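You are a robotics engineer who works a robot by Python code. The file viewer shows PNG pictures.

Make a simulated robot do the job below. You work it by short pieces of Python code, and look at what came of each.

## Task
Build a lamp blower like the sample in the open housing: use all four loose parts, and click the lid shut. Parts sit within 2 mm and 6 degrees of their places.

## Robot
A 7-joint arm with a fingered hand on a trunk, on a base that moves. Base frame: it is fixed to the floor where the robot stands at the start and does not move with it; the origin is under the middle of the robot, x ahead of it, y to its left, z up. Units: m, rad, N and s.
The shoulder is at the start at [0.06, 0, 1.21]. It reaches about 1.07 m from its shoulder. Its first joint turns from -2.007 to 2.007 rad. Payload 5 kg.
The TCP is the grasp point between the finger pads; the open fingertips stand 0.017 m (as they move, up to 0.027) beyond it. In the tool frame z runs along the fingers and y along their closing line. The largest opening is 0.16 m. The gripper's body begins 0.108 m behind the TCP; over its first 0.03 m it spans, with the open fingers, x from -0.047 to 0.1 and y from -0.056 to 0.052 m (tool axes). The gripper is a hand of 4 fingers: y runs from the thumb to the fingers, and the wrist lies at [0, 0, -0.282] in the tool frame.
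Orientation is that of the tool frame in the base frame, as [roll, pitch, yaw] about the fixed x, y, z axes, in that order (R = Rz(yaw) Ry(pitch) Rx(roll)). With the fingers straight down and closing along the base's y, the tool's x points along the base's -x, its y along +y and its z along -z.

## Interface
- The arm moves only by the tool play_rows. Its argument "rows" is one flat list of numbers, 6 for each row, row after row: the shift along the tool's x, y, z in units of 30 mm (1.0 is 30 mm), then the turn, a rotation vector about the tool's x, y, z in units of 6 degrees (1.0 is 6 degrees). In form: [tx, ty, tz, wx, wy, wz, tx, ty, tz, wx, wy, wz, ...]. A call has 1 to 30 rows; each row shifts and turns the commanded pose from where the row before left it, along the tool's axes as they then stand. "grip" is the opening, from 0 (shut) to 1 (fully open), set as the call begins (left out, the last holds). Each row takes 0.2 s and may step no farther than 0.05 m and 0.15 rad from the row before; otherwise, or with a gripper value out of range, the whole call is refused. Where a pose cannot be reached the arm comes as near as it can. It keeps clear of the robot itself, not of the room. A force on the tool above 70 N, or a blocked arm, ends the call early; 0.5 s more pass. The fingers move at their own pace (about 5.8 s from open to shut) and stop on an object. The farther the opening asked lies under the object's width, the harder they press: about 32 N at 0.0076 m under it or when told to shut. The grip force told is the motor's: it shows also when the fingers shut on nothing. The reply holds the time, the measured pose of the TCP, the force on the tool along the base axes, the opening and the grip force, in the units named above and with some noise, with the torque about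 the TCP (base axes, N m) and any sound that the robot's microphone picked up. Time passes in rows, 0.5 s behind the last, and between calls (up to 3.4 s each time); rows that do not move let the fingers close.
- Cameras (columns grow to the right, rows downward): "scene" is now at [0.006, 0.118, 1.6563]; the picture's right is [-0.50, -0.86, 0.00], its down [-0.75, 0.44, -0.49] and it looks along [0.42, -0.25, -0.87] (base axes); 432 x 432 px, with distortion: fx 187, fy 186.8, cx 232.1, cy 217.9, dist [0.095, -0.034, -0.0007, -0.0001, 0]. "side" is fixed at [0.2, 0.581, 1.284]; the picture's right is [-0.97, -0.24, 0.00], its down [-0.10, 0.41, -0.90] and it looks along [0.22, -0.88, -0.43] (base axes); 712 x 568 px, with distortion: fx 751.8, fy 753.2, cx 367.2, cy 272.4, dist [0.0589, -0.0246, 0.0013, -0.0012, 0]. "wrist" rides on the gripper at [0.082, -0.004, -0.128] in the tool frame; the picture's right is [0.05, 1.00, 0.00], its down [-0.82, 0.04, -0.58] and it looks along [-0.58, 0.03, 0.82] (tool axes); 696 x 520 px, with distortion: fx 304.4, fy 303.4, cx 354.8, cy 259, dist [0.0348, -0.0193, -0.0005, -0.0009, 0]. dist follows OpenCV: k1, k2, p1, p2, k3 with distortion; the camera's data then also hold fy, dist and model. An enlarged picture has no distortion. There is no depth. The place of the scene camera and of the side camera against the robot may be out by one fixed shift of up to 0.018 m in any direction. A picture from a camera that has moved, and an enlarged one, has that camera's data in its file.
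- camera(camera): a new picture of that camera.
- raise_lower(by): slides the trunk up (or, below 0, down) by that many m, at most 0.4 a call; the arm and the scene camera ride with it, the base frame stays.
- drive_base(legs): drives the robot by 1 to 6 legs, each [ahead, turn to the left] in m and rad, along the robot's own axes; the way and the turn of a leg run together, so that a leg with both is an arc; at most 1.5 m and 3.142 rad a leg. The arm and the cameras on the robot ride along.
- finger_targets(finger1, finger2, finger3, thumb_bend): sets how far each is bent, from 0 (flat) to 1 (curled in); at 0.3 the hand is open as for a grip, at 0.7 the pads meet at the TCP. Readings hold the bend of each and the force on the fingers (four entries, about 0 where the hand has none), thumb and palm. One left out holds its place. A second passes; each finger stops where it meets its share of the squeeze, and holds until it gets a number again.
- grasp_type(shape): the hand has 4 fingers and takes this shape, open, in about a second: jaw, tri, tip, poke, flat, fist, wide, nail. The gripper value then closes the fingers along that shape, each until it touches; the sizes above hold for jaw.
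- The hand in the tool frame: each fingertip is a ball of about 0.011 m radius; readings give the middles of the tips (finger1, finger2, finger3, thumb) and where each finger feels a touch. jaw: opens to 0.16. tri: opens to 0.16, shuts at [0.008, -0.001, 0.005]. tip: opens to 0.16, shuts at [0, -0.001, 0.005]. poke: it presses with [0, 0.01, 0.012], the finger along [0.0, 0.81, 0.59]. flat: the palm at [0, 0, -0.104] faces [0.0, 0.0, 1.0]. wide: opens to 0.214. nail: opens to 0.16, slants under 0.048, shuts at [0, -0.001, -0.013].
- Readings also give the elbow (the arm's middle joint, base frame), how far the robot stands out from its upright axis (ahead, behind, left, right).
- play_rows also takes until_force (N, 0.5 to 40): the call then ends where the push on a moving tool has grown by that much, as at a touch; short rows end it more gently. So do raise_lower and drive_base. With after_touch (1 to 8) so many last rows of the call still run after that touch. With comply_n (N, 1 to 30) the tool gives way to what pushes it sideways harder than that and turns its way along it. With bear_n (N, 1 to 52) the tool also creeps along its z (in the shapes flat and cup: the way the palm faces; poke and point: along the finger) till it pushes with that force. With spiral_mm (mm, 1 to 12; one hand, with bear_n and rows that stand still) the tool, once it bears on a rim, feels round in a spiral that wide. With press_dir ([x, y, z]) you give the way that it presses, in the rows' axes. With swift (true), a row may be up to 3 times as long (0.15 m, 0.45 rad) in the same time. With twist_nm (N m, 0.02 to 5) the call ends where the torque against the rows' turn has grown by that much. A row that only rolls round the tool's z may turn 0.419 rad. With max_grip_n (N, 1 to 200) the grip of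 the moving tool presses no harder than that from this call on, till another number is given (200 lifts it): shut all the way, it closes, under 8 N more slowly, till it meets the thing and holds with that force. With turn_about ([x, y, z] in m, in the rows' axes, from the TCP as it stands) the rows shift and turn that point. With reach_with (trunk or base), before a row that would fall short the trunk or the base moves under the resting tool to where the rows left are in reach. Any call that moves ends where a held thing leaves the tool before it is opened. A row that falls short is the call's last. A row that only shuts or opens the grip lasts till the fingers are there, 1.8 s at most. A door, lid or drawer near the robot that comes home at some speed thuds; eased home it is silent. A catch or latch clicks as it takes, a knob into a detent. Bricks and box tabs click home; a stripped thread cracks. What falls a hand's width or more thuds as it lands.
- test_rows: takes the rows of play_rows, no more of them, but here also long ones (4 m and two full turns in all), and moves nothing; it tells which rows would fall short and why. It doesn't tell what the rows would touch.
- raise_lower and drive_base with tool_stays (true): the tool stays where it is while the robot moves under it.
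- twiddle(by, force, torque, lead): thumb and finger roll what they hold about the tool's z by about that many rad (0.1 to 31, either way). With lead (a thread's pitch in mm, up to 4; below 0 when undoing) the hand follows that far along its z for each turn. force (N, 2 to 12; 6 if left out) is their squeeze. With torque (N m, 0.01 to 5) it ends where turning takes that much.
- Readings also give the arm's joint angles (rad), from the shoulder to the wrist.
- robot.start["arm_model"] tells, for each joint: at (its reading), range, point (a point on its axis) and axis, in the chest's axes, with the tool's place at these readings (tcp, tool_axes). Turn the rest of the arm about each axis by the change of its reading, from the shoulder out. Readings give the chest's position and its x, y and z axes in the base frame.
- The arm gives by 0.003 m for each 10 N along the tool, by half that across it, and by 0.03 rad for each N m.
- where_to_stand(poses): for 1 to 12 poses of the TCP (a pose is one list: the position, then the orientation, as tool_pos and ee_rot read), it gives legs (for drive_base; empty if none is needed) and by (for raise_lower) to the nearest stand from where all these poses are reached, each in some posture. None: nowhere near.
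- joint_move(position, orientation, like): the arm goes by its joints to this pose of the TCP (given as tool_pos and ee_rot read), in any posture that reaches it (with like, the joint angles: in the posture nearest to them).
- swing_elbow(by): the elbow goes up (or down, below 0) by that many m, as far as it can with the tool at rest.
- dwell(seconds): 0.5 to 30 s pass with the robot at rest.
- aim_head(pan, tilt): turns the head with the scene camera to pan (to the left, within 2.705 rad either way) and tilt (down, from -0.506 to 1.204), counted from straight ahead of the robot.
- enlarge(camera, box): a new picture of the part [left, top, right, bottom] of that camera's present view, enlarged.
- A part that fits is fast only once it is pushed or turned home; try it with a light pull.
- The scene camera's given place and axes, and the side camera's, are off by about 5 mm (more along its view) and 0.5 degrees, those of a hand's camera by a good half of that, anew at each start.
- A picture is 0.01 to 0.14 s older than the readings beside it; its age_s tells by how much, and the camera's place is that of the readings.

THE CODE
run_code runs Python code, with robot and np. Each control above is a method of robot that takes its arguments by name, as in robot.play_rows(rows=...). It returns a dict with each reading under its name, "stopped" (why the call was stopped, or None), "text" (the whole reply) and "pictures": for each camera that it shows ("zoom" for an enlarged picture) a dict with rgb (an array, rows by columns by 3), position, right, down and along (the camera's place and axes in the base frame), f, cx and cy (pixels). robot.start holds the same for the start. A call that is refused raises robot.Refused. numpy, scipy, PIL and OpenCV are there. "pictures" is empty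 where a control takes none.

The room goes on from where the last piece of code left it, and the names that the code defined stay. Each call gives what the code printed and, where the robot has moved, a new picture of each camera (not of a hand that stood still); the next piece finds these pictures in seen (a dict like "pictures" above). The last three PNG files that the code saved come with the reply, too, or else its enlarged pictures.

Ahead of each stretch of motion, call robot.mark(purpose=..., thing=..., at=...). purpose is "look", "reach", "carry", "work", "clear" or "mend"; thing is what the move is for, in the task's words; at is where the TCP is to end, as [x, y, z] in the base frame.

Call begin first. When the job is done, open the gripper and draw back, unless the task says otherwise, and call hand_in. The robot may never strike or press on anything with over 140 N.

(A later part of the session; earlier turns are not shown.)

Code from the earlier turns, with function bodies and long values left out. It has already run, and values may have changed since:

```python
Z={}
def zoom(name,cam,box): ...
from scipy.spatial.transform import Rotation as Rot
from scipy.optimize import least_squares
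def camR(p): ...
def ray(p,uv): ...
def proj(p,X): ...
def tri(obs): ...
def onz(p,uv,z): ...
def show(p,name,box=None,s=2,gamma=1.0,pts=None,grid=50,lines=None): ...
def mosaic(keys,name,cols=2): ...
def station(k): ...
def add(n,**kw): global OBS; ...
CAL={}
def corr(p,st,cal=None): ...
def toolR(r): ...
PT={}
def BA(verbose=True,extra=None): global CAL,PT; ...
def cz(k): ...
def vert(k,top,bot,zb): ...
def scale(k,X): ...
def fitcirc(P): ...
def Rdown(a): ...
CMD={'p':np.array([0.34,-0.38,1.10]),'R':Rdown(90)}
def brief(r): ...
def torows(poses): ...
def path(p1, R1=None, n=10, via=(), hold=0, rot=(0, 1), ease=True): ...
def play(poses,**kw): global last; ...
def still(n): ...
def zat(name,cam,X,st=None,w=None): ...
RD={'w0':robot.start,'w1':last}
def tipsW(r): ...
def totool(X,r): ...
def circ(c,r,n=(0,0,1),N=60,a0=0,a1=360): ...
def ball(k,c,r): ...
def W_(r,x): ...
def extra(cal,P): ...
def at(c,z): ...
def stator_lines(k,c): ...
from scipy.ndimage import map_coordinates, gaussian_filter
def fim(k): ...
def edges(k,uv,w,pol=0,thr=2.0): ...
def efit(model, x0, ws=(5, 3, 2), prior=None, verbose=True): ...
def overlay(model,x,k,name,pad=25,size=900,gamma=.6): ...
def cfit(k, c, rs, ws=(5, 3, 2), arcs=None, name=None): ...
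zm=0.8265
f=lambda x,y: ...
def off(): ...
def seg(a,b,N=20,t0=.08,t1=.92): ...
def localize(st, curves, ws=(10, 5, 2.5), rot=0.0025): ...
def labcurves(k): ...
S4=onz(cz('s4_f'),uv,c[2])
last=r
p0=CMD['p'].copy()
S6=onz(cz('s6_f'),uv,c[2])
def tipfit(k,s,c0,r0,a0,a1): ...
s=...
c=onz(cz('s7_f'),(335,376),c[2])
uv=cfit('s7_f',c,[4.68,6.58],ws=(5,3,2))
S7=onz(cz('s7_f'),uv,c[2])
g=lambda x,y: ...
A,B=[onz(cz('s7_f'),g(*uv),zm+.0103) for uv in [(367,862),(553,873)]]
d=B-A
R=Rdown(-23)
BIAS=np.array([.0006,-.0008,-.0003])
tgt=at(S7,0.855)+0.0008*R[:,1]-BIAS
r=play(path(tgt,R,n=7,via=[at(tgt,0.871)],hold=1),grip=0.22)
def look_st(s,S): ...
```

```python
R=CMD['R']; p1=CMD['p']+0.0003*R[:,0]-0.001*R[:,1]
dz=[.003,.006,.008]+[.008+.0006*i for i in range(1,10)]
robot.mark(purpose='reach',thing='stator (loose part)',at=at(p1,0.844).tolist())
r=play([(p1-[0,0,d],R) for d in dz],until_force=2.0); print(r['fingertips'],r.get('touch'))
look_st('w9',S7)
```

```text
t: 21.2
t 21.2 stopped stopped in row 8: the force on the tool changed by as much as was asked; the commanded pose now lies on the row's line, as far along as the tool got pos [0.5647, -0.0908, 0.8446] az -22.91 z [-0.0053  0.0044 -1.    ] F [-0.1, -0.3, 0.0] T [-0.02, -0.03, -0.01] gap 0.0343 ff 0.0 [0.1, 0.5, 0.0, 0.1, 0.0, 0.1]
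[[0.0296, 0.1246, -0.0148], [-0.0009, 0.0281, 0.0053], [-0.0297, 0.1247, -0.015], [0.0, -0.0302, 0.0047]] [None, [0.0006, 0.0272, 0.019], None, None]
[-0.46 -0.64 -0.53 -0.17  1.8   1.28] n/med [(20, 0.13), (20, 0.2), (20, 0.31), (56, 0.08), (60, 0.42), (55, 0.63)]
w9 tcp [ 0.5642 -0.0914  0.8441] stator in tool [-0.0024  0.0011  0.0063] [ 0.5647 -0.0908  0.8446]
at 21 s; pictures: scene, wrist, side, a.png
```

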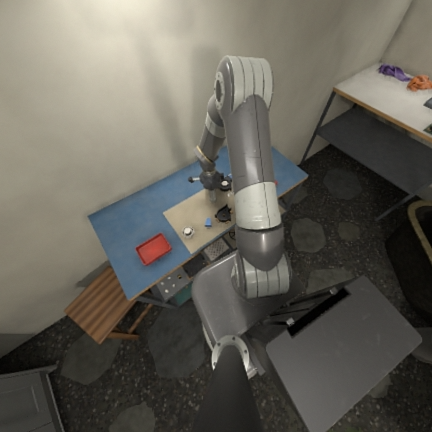

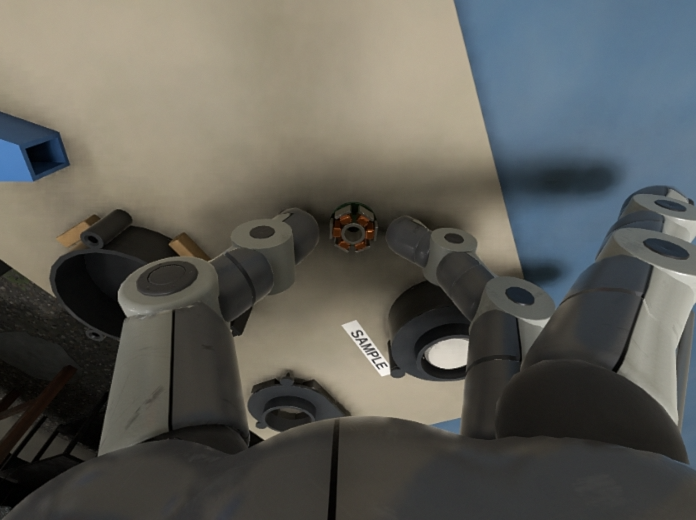

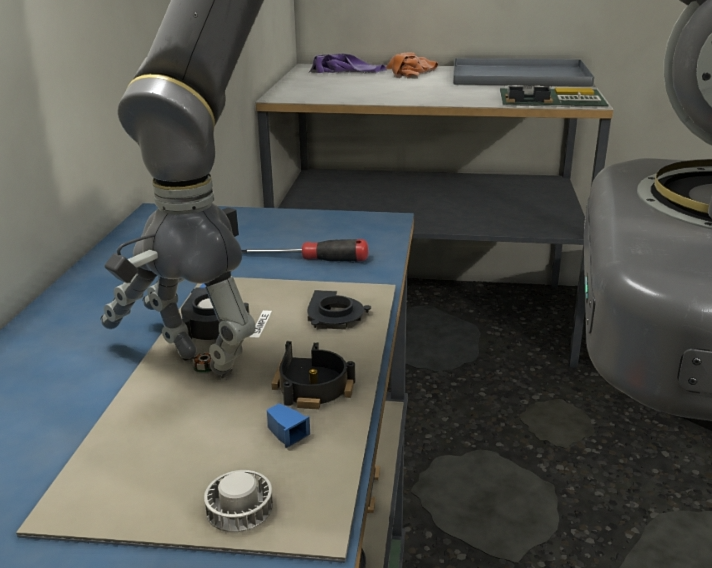

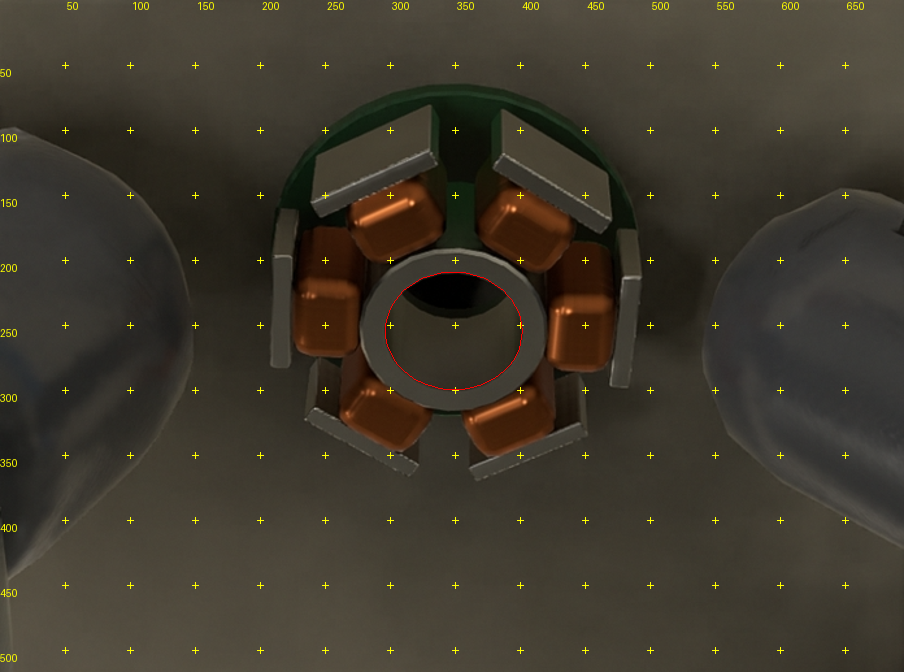

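```python
R=CMD['R']; p1=CMD['p']-0.0023*R[:,0]+0.0017*R[:,1]
robot.mark(purpose='reach',thing='stator (loose part)',at=p1.tolist())
r=play(path(p1,n=2))
look_st('w10',S7)
e=totool(S7-CAL['w10'][:3],RD['w10'])
if abs(e[0])<.0013:
    r=play(still(8),grip=0.0,max_grip_n=7,bear_n=2.0); print(r['text'])
    look_st('w11',S7); zat('s11_f','side',S7); mosaic(['w11_st','s11_f'],'a')
```

```text
t 22.0 stopped None pos [0.5667, -0.0951, 0.8451] az -22.91 z [-0.0053  0.0044 -1.    ] F [0.4, 0.7, 1.8] T [0.02, 0.02, -0.02] gap 0.0334 ff 0.2 [0.1, 0.0, 0.1, 0.1, 0.5, 0.0]
[-0.45 -1.07  0.65 -2.81 -0.08  0.88] n/med [(20, 0.08), (20, 0.24), (20, 0.3), (58, 0.1), (59, 0.43), (54, 0.54)]
w10 tcp [ 0.5662 -0.0962  0.8458] stator in tool [ 0.0012 -0.0026  0.008 ] [ 0.5654 -0.0936  0.8446]
t: 24.7
t 24.7 stopped None pos [0.5665, -0.0953, 0.845] az -22.91 z [-0.0053  0.0044 -1.    ] F [0.4, -0.4, 1.8] T [0.03, 0.02, 0.03] gap 0.0195 ff 7.2 [0.1, 5.8, 0.0, 0.0, 6.6, 0.0]
t: 24.7
tool_pos: [0.5665, -0.0953, 0.845]
ee_rot: [-3.135, -0.002, 1.171]
contact_force: [0.4, -0.4, 1.8]
mean force: [-0.76, -0.24, 1.89]
ft_torque: [0.03, 0.02, 0.03]
finger_gap: 0.0195
finger_force: 7.2
shape: tip
bend: [0.16, 0.65, 0.2, 0.65]
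finger forces: [0.1, 5.8, 0.0, 0.0, 6.6, 0.0]
fingertips: [[0.0296, 0.1083, -0.0026], [0.0005, 0.0213, 0.0064], [-0.0296, 0.1043, 0.0005], [-0.0002, -0.0219, 0.0035]]
touch: [-, [0.0019, 0.0129, 0.0067], -, [0.0015, -0.0142, 0.0087]]
joint angles: [0.4, 0.796, 0.258, 1.885, -0.532, 0.595, 0.367]
elbow: [0.3425, -0.1088, 1.4513]
joints allow a turn about the tool's z of: [4.189, -3.665]
trunk travel left (down, up): [-0.818, 0.172]
robot x, y, heading: [0.0004, -0.0017, 0.002]
stands out: [0.694, 0.302, 0.345, 0.345]
chest position: [-0.0003, -0.0007, 1.2084]
chest axes: [[1.0, 0.0, 0.0001], [0.0, 1.0, 0.0], [-0.0001, 0.0, 1.0]]
head pan, tilt: [-0.527, 1.059]
[ -1.33  -1.31  -2.59 -32.63   0.64  10.57] n/med [(20, 0.52), (20, 0.86), (20, 0.4), (57, 0.29), (25, 0.53), (25, 1.42)]
w11 tcp [ 0.5652 -0.0966  0.8424] stator in tool [ 0.002  -0.0018  0.0046] [ 0.5665 -0.0953  0.845 ]
at 25 s; pictures: scene, wrist, side, a.png
```

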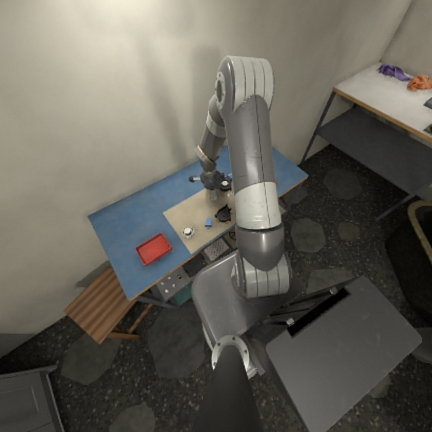

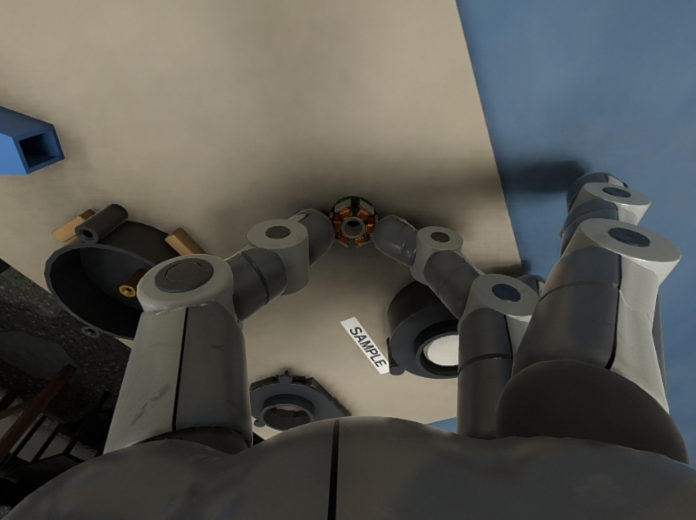

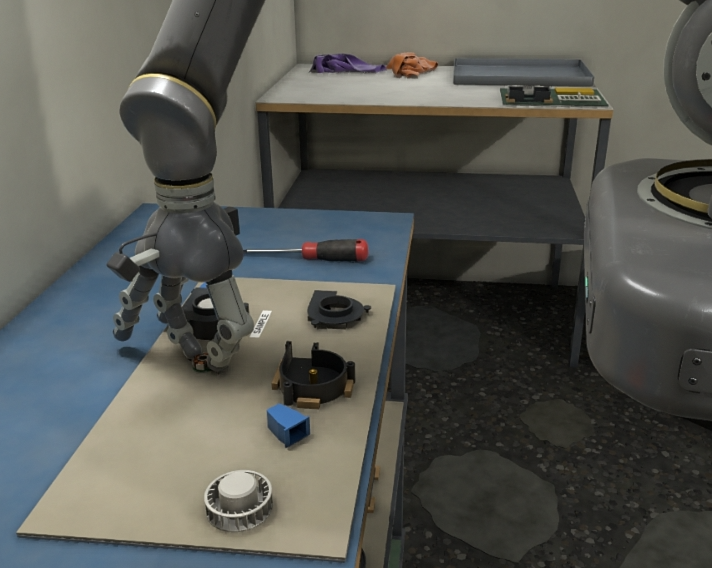

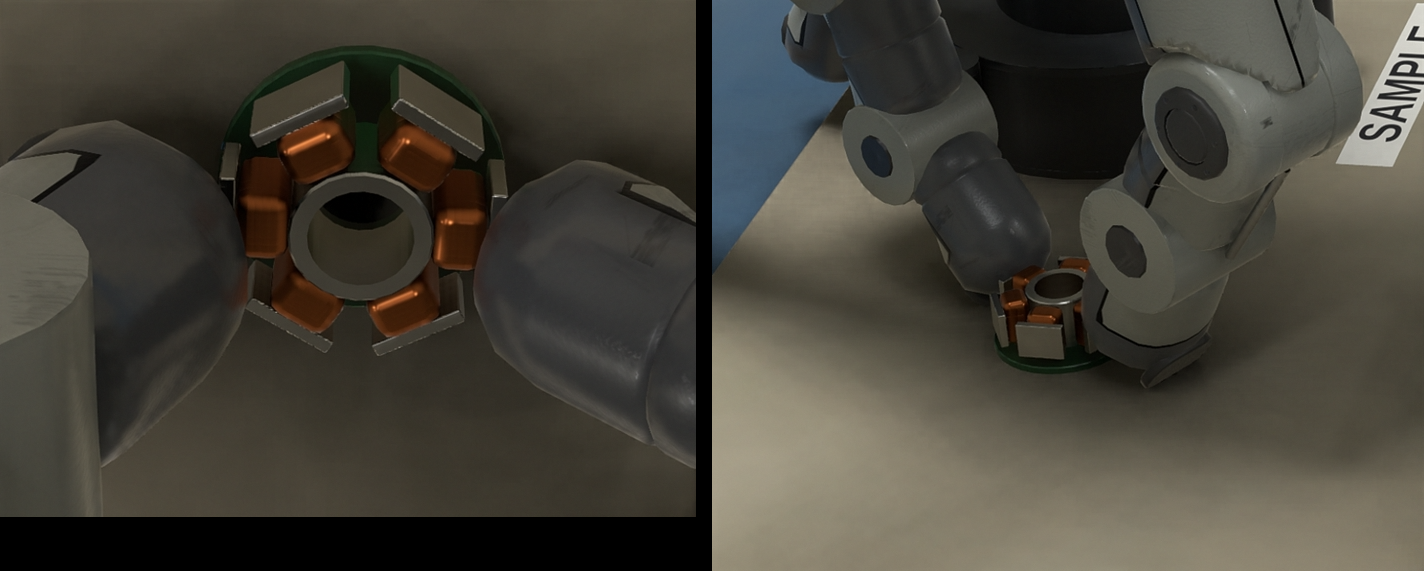

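```python
p0=CMD['p'].copy(); tgt=p0+np.array([-0.015,0,.034])
robot.mark(purpose='carry',thing='stator (loose part)',at=[0.431,-0.086,0.858])
r=play(path(tgt,n=10,via=[p0+[0,0,.03]],hold=1)); print(r['bend'],r['fingertips'],r.get('touch'))
s='w12';RD[s]=last; c=W_(last,[0,0,.008])
zat(s+'_st','wrist',c,s); zat(s+'_lab','wrist',(PT['lab1']+PT['lab3'])/2,s); zat('s12_f','side',c)
zat(s+'_d','wrist',(PT['dn1']+PT['dn2'])/2,s); zat(s+'_h','wrist',(PT['bossB']+PT['tube'])/2,s)
mosaic([s+'_st','s12_f',s+'_lab',s+'_h'],'a')
```

```text
t: 26.0
t 26.0 stopped stopped in row 5: the held thing left the tool; the commanded pose is now the measured one pos [0.5634, -0.0952, 0.8629] az -22.91 z [-0.0035  0.0036 -1.    ] F [0.5, 0.2, 0.9] T [-0.02, 0.03, 0.01] gap 0.0088 ff 0.1 [0.1, 0.0, 0.0, 0.1, 0.0, 0.0]
[0.07, 0.68, 0.06, 0.68] [[0.0295, 0.1187, -0.0102], [-0.0001, 0.0135, 0.0053], [-0.0297, 0.1187, -0.0097], [-0.0002, -0.0173, 0.0035]] None
at 26 s; pictures: scene, wrist, side, a.png
```

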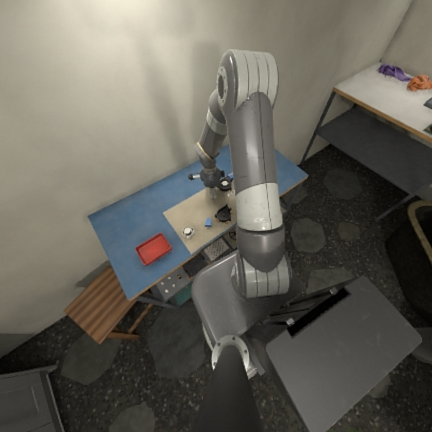

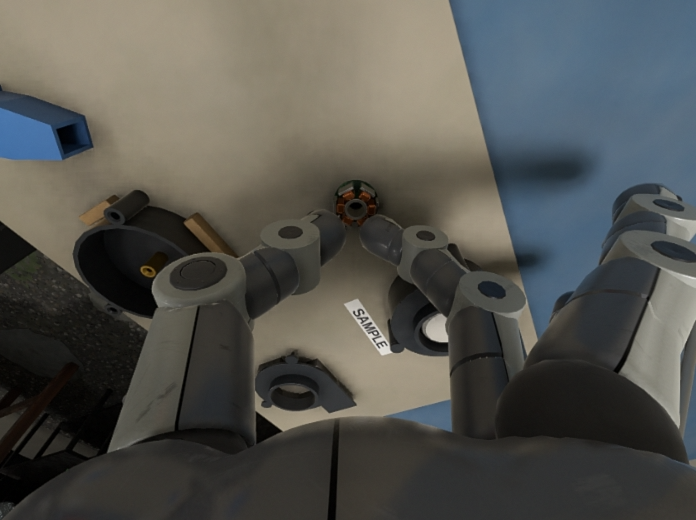

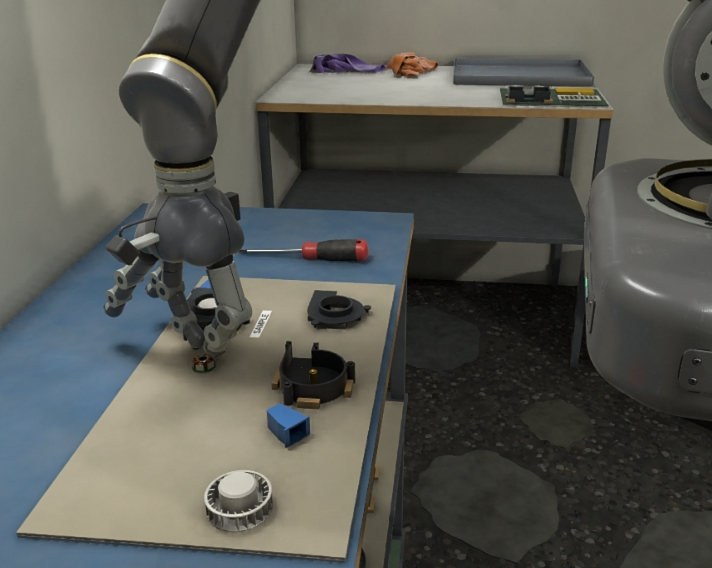

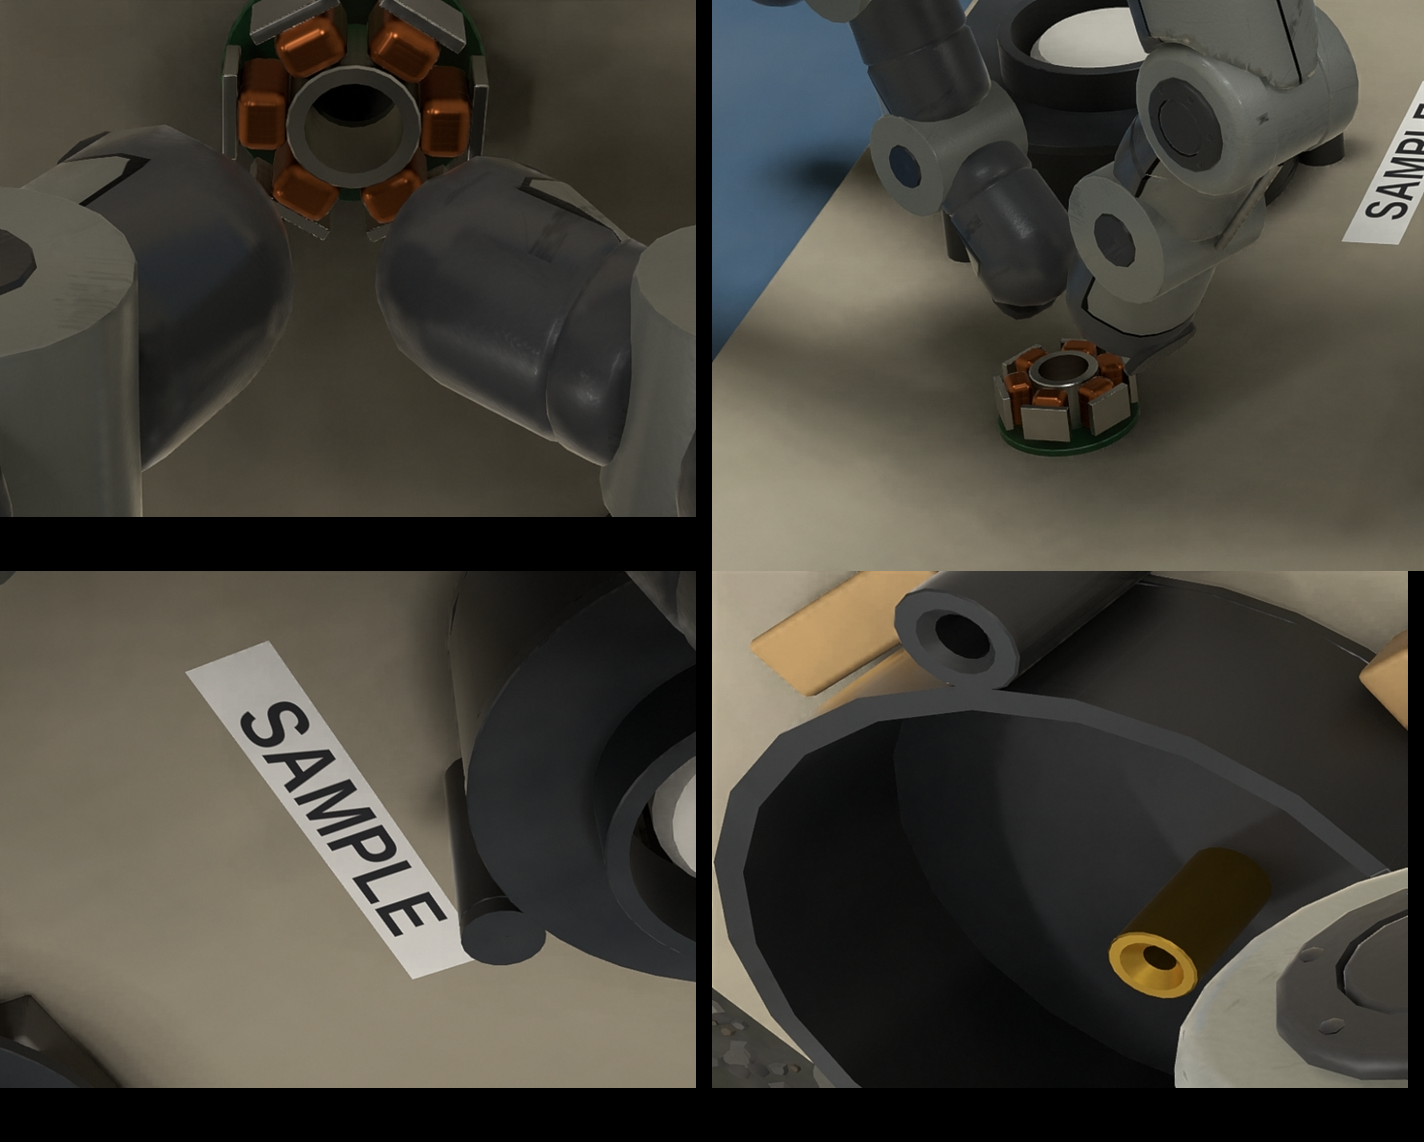

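```python
c=onz(cz('s12_f'),(352,368),S7[2]); uv=cfit('s12_f',c,[4.68,6.58],ws=(5,3,2)); S12=onz(cz('s12_f'),uv,c[2]); print(S12)
robot.mark(purpose='mend',thing='stator (loose part)',at=at(S12,0.84).tolist())
R=Rdown(-23); CMD['R']=toolR(last)
tgt=at(S12,0.873)+0.0008*R[:,1]-BIAS
r=play(path(tgt,R,n=3),grip=0.2)
r=robot.grasp_type(shape='nail'); last=r; print(r['bend'],r['fingertips'],r['finger_gap'])
r=play(path(at(tgt,0.864),n=23),grip=0.22); print(r['bend'],r['fingertips'],r['finger_gap'])
look_st('w13',S12)
T=tipsW(last); zat('w13_f','wrist',T[1],'w13');zat('w13_t','wrist',T[3],'w13'); zat('s13_f','side',(T[1]+T[3])/2-[0,0,.008])
mosaic(['w13_t','w13_f','w13_st','s13_f'],'a')
```

```text
[564.97 -92.38   4.67   6.5 ] n/med [(59, 0.26), (60, 0.41)]
[ 0.565  -0.0924  0.8378]
t 27.2 stopped None pos [0.5648, -0.0922, 0.8736] az -22.91 z [-0.0053  0.0044 -1.    ] F [0.3, -0.2, -0.9] T [-0.04, -0.02, -0.01] gap 0.0318 ff 0.0 [0.0, 0.0, 0.0, 0.0, 0.1, 0.1]
[0.02, 0.3, 0.02, 0.31] [[0.0304, 0.1242, -0.0151], [0.0009, 0.0892, 0.0068], [-0.0304, 0.1241, -0.0147], [0.0006, -0.0888, 0.0062]] 0.1601
t 35.5 stopped None pos [0.5657, -0.091, 0.8632] az -22.91 z [ 0.0033 -0.0014 -1.    ] F [-0.4, 0.2, 0.0] T [0.03, 0.01, -0.03] gap 0.0355 ff 0.1 [0.0, 0.1, 0.0, 0.0, 0.1, 0.0]
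[0.01, 0.66, 0.01, 0.51] [[0.0299, 0.1245, -0.0139], [-0.0003, 0.0272, -0.0123], [-0.0301, 0.1254, -0.0155], [0.0003, -0.032, -0.0135]] 0.0355
[ -1.21  -1.52  -4.62 -44.73   6.3    5.35] n/med [(20, 0.48), (12, 0.98), (20, 0.91), (56, 0.35), (21, 0.91), (25, 0.46)]
w13 tcp [ 0.5645 -0.0925  0.8586] stator in tool [0.0003 0.0003 0.0208] [ 0.5651 -0.0919  0.864 ]
at 35 s; pictures: scene, wrist, side, a.png
```

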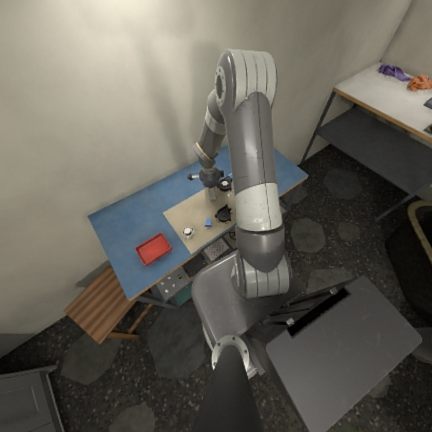

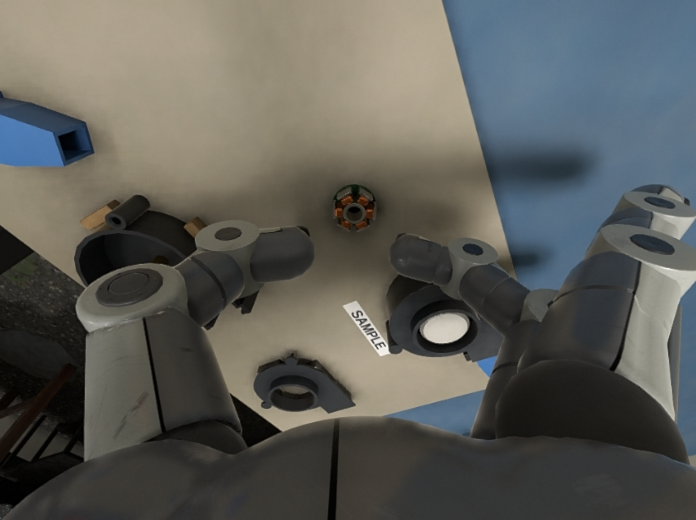

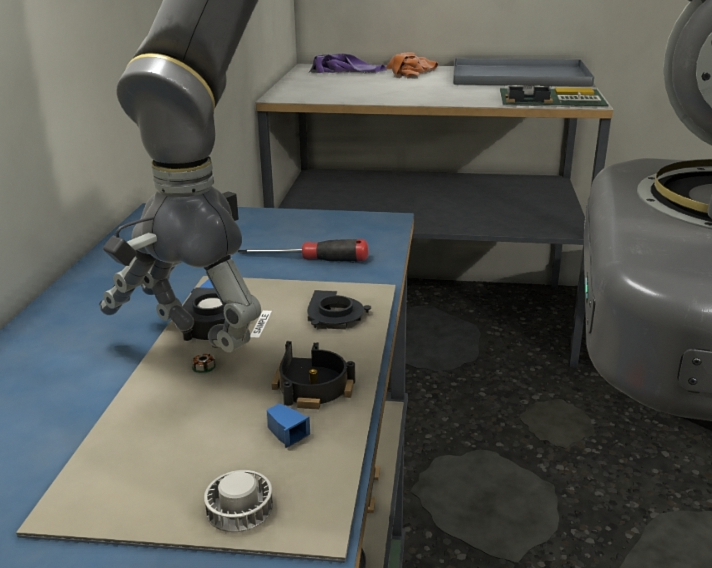

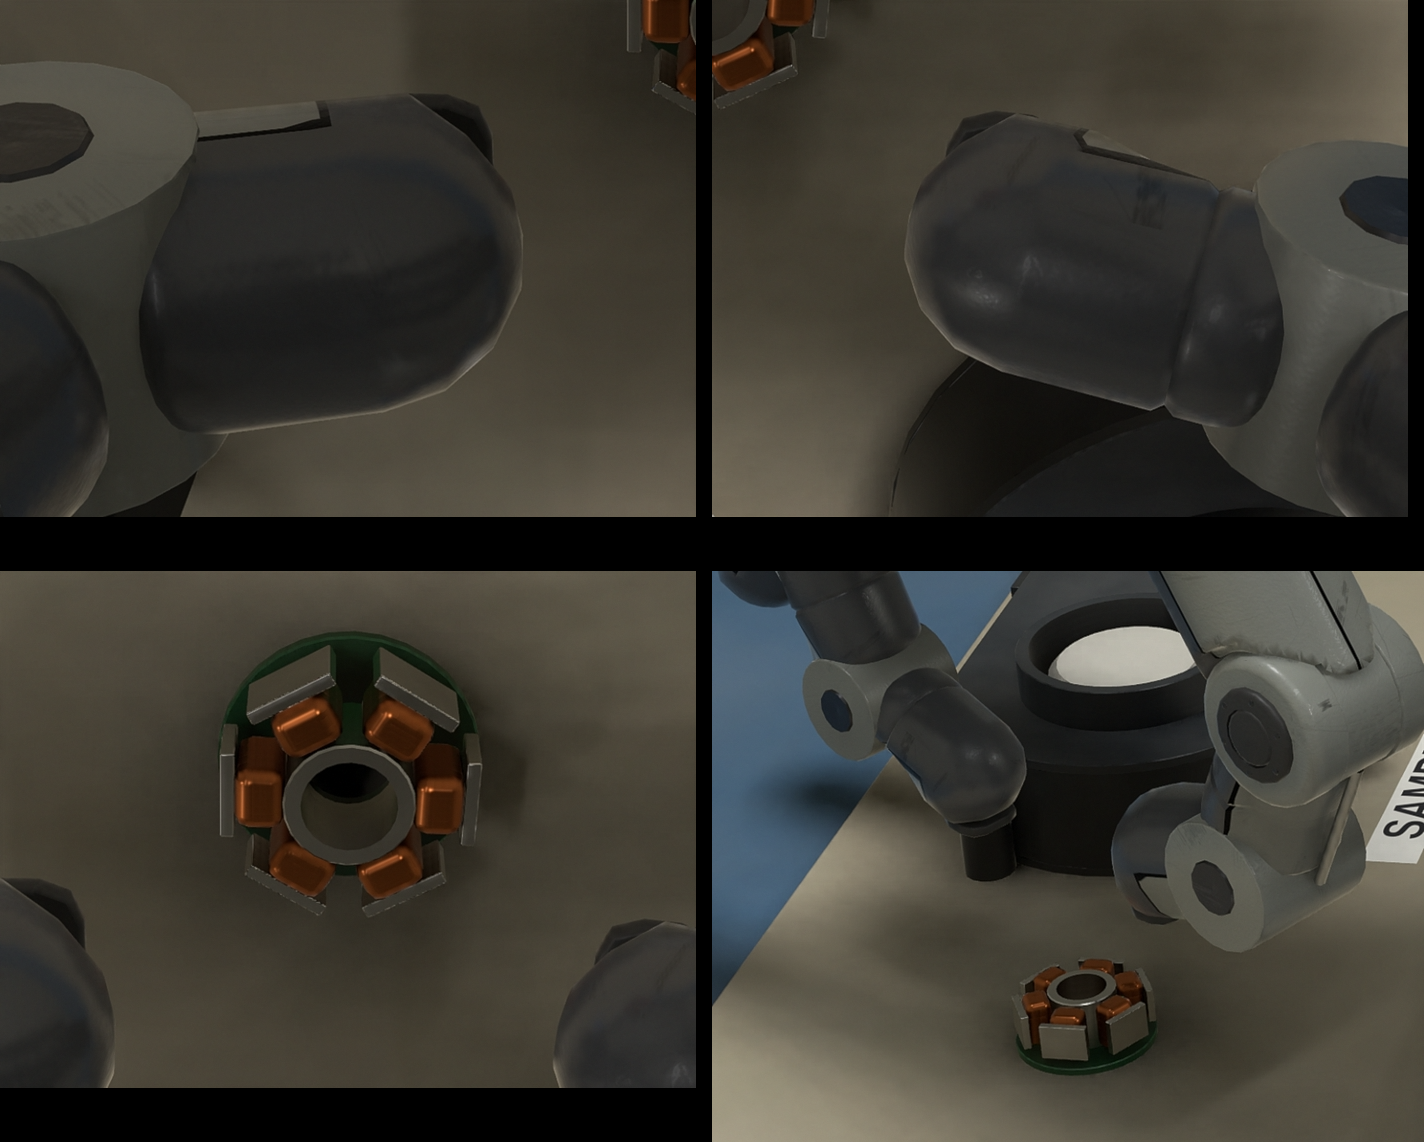

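```python
def escore(curves,cams):
    tot=0;n=0
    for c in curves:
        k=c[0]; uv=proj(cams[k],c[1]); im=fim(k).mean(2); t=np.gradient(uv,axis=0); t/=np.linalg.norm(t,axis=1)[:,None]+1e-12; nn=np.c_[t[:,1],-t[:,0]]
        a=map_coordinates(im,(uv+2*nn).T[::-1],order=1,mode='nearest'); b=map_coordinates(im,(uv-2*nn).T[::-1],order=1,mode='nearest')
        tot+=np.minimum(np.abs(a-b),25).sum(); n+=len(uv)
    return tot/n
_G={}
def gim(k):
    if k not in _G or _G[k][0] is not Z[k]['rgb']: _G[k]=(Z[k]['rgb'],fim(k).mean(2))
    return _G[k][1]
def shift2d(k,curves,rng=30):
    # best image shift of projected curves
    p=cz(k); U=[];N=[]
    for c in curves:
        uv=proj(p,c[1]); t=np.gradient(uv,axis=0); t/=np.linalg.norm(t,axis=1)[:,None]+1e-12; U.append(uv);N.append(np.c_[t[:,1],-t[:,0]])
    U=np.vstack(U);N=np.vstack(N); im=fim(k); H,W=im.shape[:2]
    g=np.arange(-rng,rng+1); S=np.stack(np.meshgrid(g,g),-1).reshape(-1,1,2)
    def smp(P): P=np.rint(P).astype(int); return im[np.clip(P[...,1],0,H-1),np.clip(P[...,0],0,W-1)]
    sc=np.sqrt(np.minimum(np.abs(smp(U+S+1.5*N)-smp(U+S-1.5*N)).mean(-1),40)).mean(1)
    return S[sc.argmax(),0]
def localize(st,curves,ws=(5,3,2),rot=0.0025,rng=30):
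    CAL[st]=np.zeros(6); tcp=np.array(RD[st]['tool_pos'])
    def m(x):
        dR=Rot.from_rotvec(x[3:]/1e3).as_matrix()
        return [(c[0],(c[1]-tcp-x[:3]/1e3)@dR+tcp)+tuple(c[2:]) for c in curves]
    pr=np.array([.5,.5,.5]+[rot*500]*3)
    x=gfit(m,np.zeros(6),pr,ws,rng); CAL[st]=x/1e3
def gfit(m,x0,pr,ws=(5,3,2),rng=30,verbose=True):
    x0=np.array(x0,float); pr=np.array(pr,float); C0=m(x0); ks=sorted(set(c[0] for c in C0)); cams={k:cz(k) for k in ks}
    cen=lambda C,k: proj(cams[k],np.vstack([c[1] for c in C if c[0]==k])).mean(0)
    tg={k:cen(C0,k)+shift2d(k,[c for c in C0 if c[0]==k],rng) for k in ks}
    def res(x): C=m(x); return np.concatenate([cen(C,k)-tg[k] for k in ks]+[(x-x0)/pr/2])
    x1=least_squares(res,x0).x
    return efit2(m,x1,x0,pr,ws,verbose)
def efit2(model,x1,x0,prior,ws,verbose=True):
    x=np.array(x1,float); cams={}
    def pr(k,X):
        if k not in cams: cams[k]=cz(k)
        return proj(cams[k],X)
    for w in ws:
        E=[edges(m[0],pr(m[0],m[1]),w,m[2] if len(m)>2 else 0) for m in model(x)]
        def parts(y): return [(((pr(m[0],m[1])-e)*n).sum(1))[ok] for m,(e,n,ok) in zip(model(y),E)]
        f=max(.5,w/4)
        def res(y):
            r=np.concatenate(parts(y)); r=np.sign(r)*f*np.sqrt(np.log1p((r/f)**2))
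            return np.r_[r,(y-x0)/prior]
        x=least_squares(res,x).x
    if verbose: print(x.round(2),'n/med',[(len(p),round(float(np.median(np.abs(p))),2) if len(p) else None) for p in parts(x)])
    return x
def tpose(s):
    r=RD[s]; e=CAL.get(s,np.zeros(6)); return np.array(r['tool_pos'])+e[:3],Rot.from_rotvec(e[3:]).as_matrix()@toolR(r)
def intool(X,s): t,R=tpose(s); return (np.array(X)-t)@R
s='w13'; localize(s,labcurves(s+'_lab')+[(s+'_st',circ(S12,.00468)),(s+'_st',circ(S12,.00645))]); print(tpose(s)[0],intool(S12,s))
for k,c0,r0,a0,a1 in [('w13_t',(-32,-13.5),12,-30,80),('w13_f',(27.2,-12.3),10.4,105,215)]:
    print(k,end=' '); m,x=tipfit(k,s,c0,r0,a0,a1)
def onx(k,uv,x,s):
    o,d=ray(cz(k),uv); t,R=tpose(s); o=(o-t)@R; d=d@R; return o+d*(x-o[0])/d[0]
print('thumb dip',onx('s13_f',(500,316),.0126,s),'pip',onx('s13_f',(537,164),.0150,s),'finger dip',onx('s13_f',(124,140),.0107,s))
show(Z['s13_f'],'a',box=[170,150,560,400],s=3.6,gamma=.5,lines=[ball('s13_f',tpose(s)[0]+tpose(s)[1]@np.array(c),r) for c,r in [([0,.0272,-.0123],.0104),([0,-.032,-.0135],.012)]])
show(Z['w13_t'],'b',box=[300,50,560,330],s=3,gamma=.45); show(Z['w13_f'],'c',box=[160,70,420,330],s=3,gamma=.45)
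```

```text
[-0.68 -1.71  0.53 -0.76  0.58  0.16] n/med [(20, 0.3), (20, 0.28), (20, 0.27), (56, 0.1), (58, 0.44), (59, 0.35)]
[ 0.565  -0.0927  0.8637] [ 0.0003 -0.0003  0.0259]
w13_t [-30.43 -14.77  11.77] n/med [(43, 1.1)]
w13_f [ 26.45 -13.51  10.28] n/med [(50, 0.53)]
thumb dip [ 0.0126 -0.0548 -0.0214] pip [ 0.015  -0.0709 -0.0585] finger dip [ 0.0107  0.0498 -0.0221]
at 35 s; pictures: a.png, b.png, c.png
```

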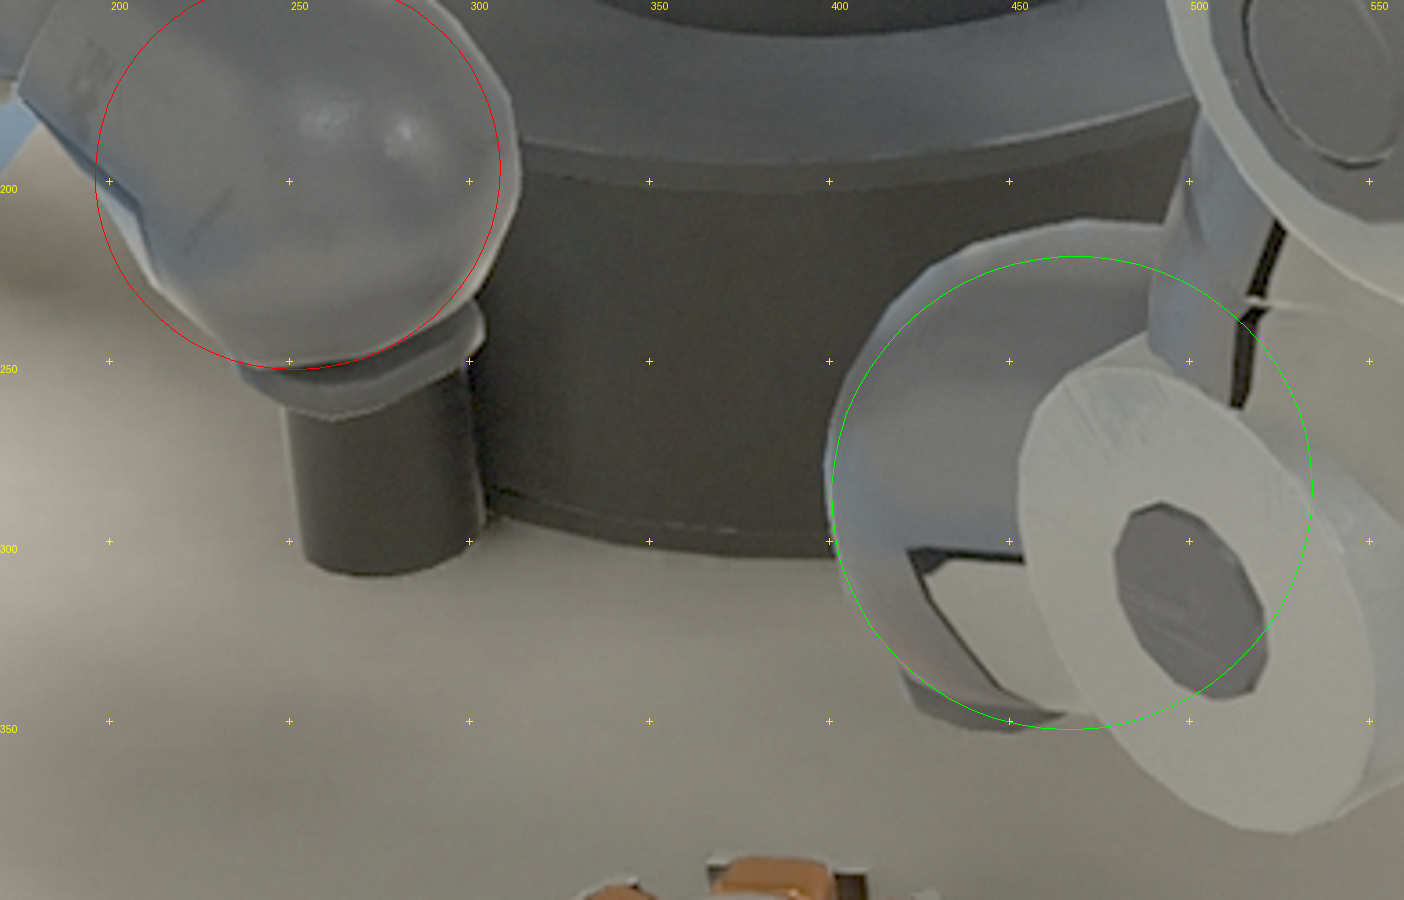

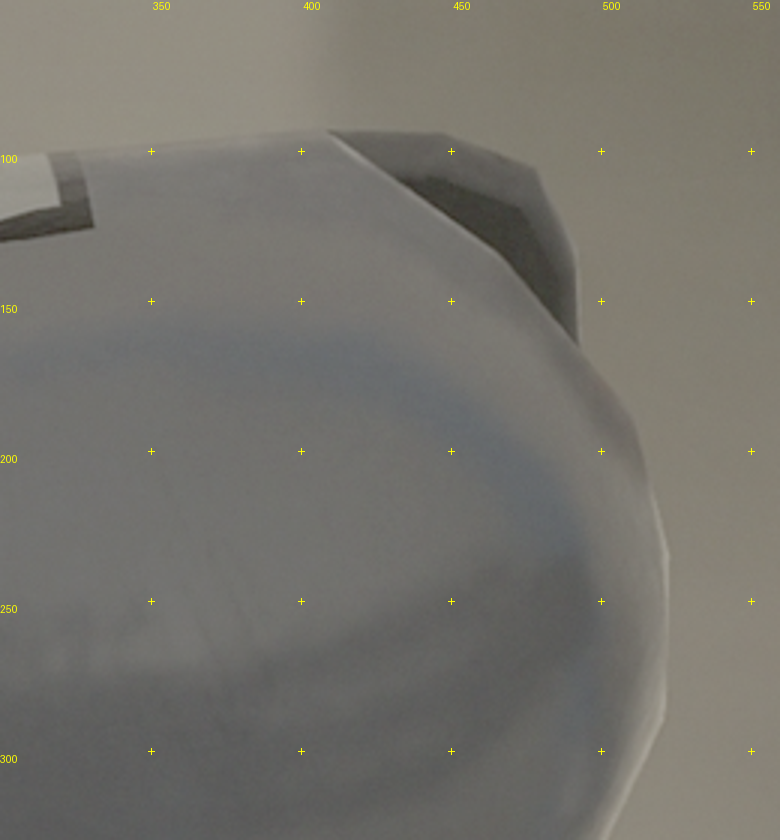

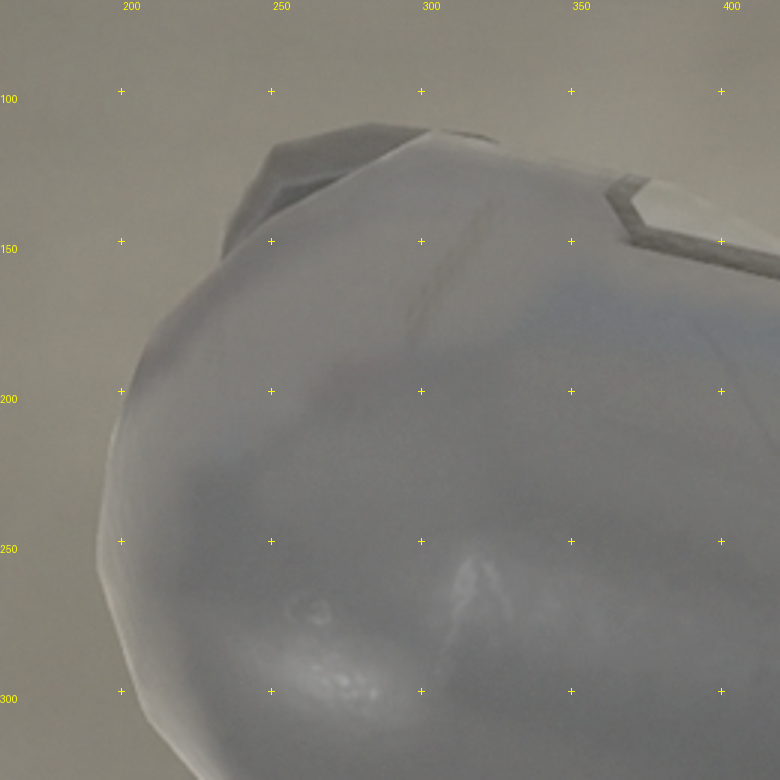

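```python
def look_st(s,S):
    RD[s]=last
    zat(s+'_st','wrist',S,s); zat(s+'_lab','wrist',(PT['lab1']+PT['lab3'])/2,s)
    localize(s,labcurves(s+'_lab')+[(s+'_st',circ(S,.00468)),(s+'_st',circ(S,.00645))])
    print(s,'tcp',tpose(s)[0],'stator in tool',intool(S,s),CMD['p'])
    zat('s'+s[1:]+'_f','side',S); mosaic([s+'_st','s'+s[1:]+'_f'],'a'); return intool(S,s)
def soft(p1,R1=None,n=10,via=(),hold=0,rot=(0,1)):
    # like path, with a longer slow tail
    P=path(p1,R1,n=400,via=via,rot=rot); t=np.arange(1,n+1)/n; t=1-(1-t)**1.45
    out=[P[min(399,max(0,int(round(x*400))-1))] for x in t]; return out+[out[-1]]*hold
R=CMD['R']; tgt=CMD['p']+0.0003*R[:,0]+0.0007*R[:,1]-np.array([0,0,.0312])
robot.mark(purpose='reach',thing='stator (loose part)',at=tgt.tolist())
r=play(soft(tgt,n=12),until_force=4)
e=look_st('w14',S12)
```

```text
t 38.3 stopped None pos [0.5662, -0.0922, 0.8333] az -22.91 z [ 0.0033 -0.0014 -1.    ] F [0.9, 0.0, -0.5] T [-0.02, 0.0, 0.01] gap 0.0355 ff 0.2 [0.0, 0.0, 0.0, 0.1, 0.0, 0.1]
[-0.06  0.16  0.39 -0.88  0.71  2.73] n/med [(20, 0.22), (20, 0.24), (20, 0.18), (57, 0.09), (59, 0.74), (54, 0.39)]
w14 tcp [ 0.5661 -0.092   0.8337] stator in tool [-0.0008 -0.0009 -0.0041] [ 0.5659 -0.0919  0.8328]
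at 38 s; pictures: scene, wrist, side, a.png
```

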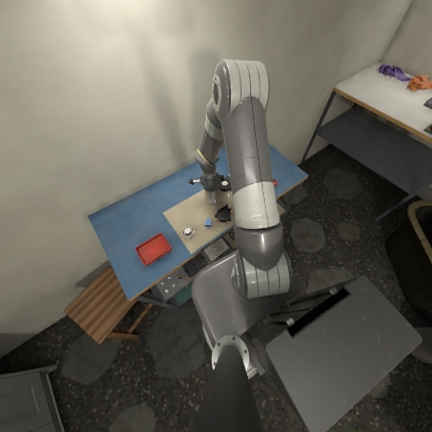

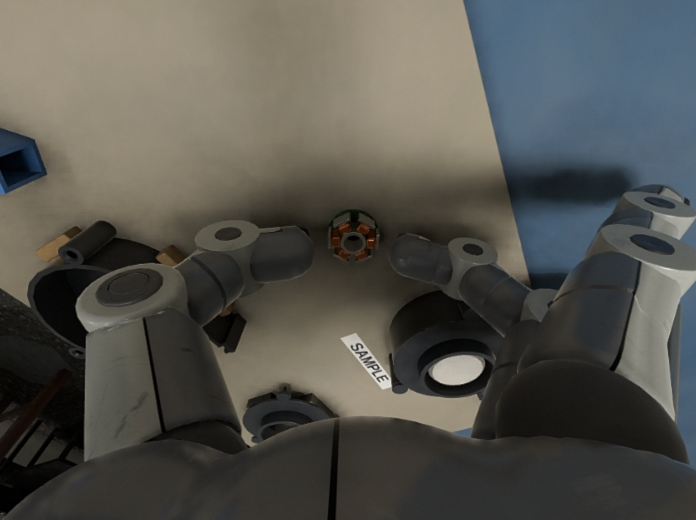

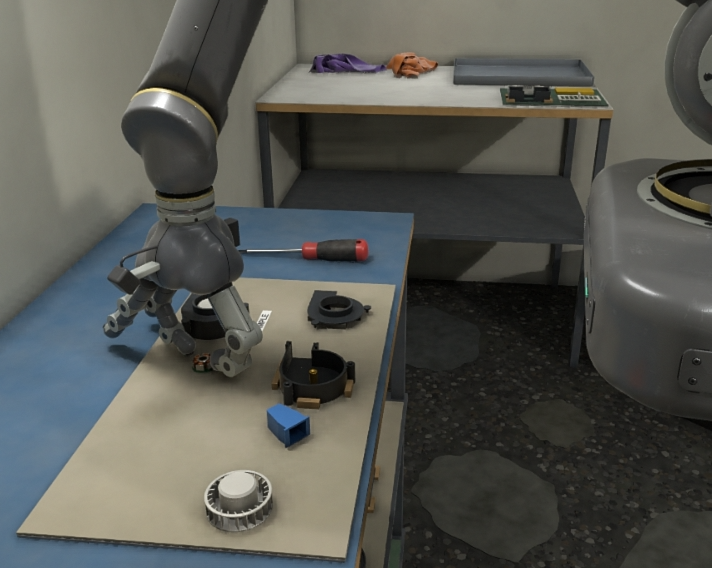

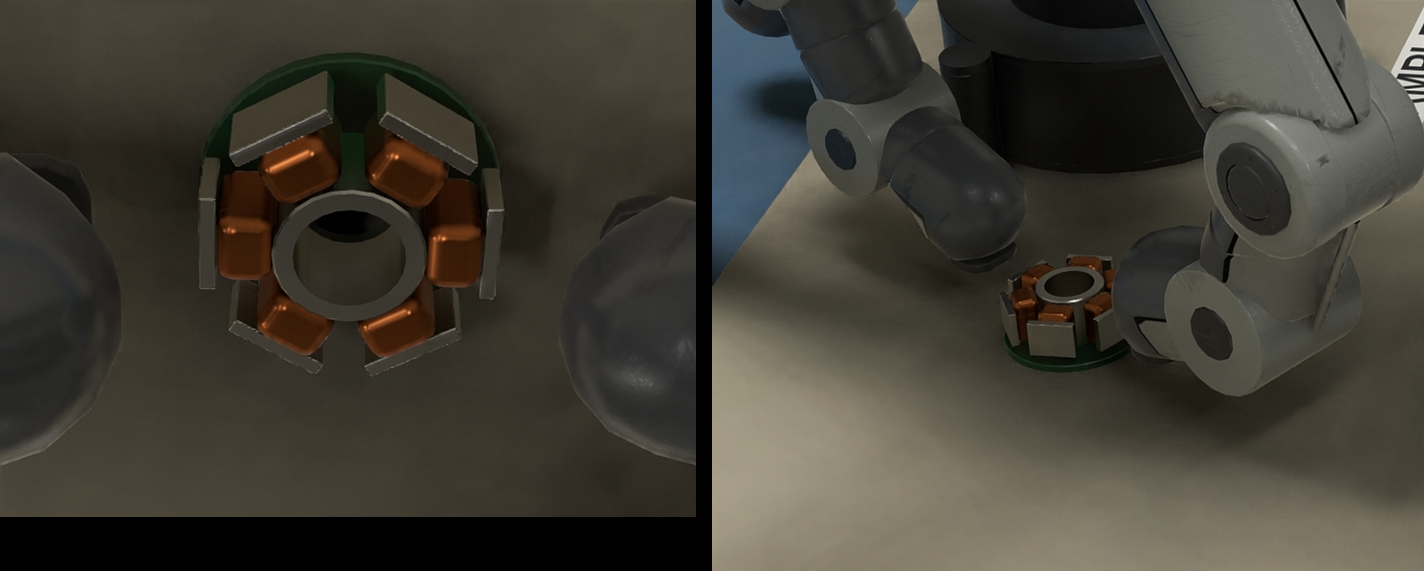

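```python
R=CMD['R']; tgt=CMD['p']-0.0003*R[:,0]-np.array([0,0,.0015])
r=play(path(tgt,n=1,hold=8),grip=0.0,max_grip_n=5); print(r['bend'],r['fingertips'],r.get('touch'))
e=look_st('w15',S12)
show(Z['s15_f'],'b',box=[220,150,520,400],s=4,gamma=.5)
```

```text
t 40.6 stopped None pos [0.5674, -0.0929, 0.8327] az -22.85 z [ 0.0091 -0.0082 -0.9999] F [0.7, -1.0, 2.2] T [-0.18, -0.24, 0.03] gap 0.018 ff 5.1 [0.0, 3.5, 2.5, 0.0, 3.9, 0.1]
[0.19, 0.72, 0.17, 0.55] [[0.0304, 0.104, -0.0001], [-0.0002, 0.0186, -0.0124], [-0.0305, 0.1077, -0.0003], [0.0002, -0.0236, -0.0136]] [None, [0.003, 0.0096, -0.0033], [-0.0298, 0.107, 0.0072], [0.0011, -0.0146, -0.004]]
[  1.9   -2.53  -0.32   0.25  -1.09 -12.25] n/med [(20, 0.28), (14, 0.91), (11, 1.24), (57, 0.24), (60, 0.34), (54, 0.84)]
w15 tcp [ 0.5693 -0.0954  0.8324] stator in tool [ 0.001  -0.0051 -0.0055] [ 0.5658 -0.0922  0.8313]
at 41 s; pictures: scene, wrist, side, a.png, b.png
```

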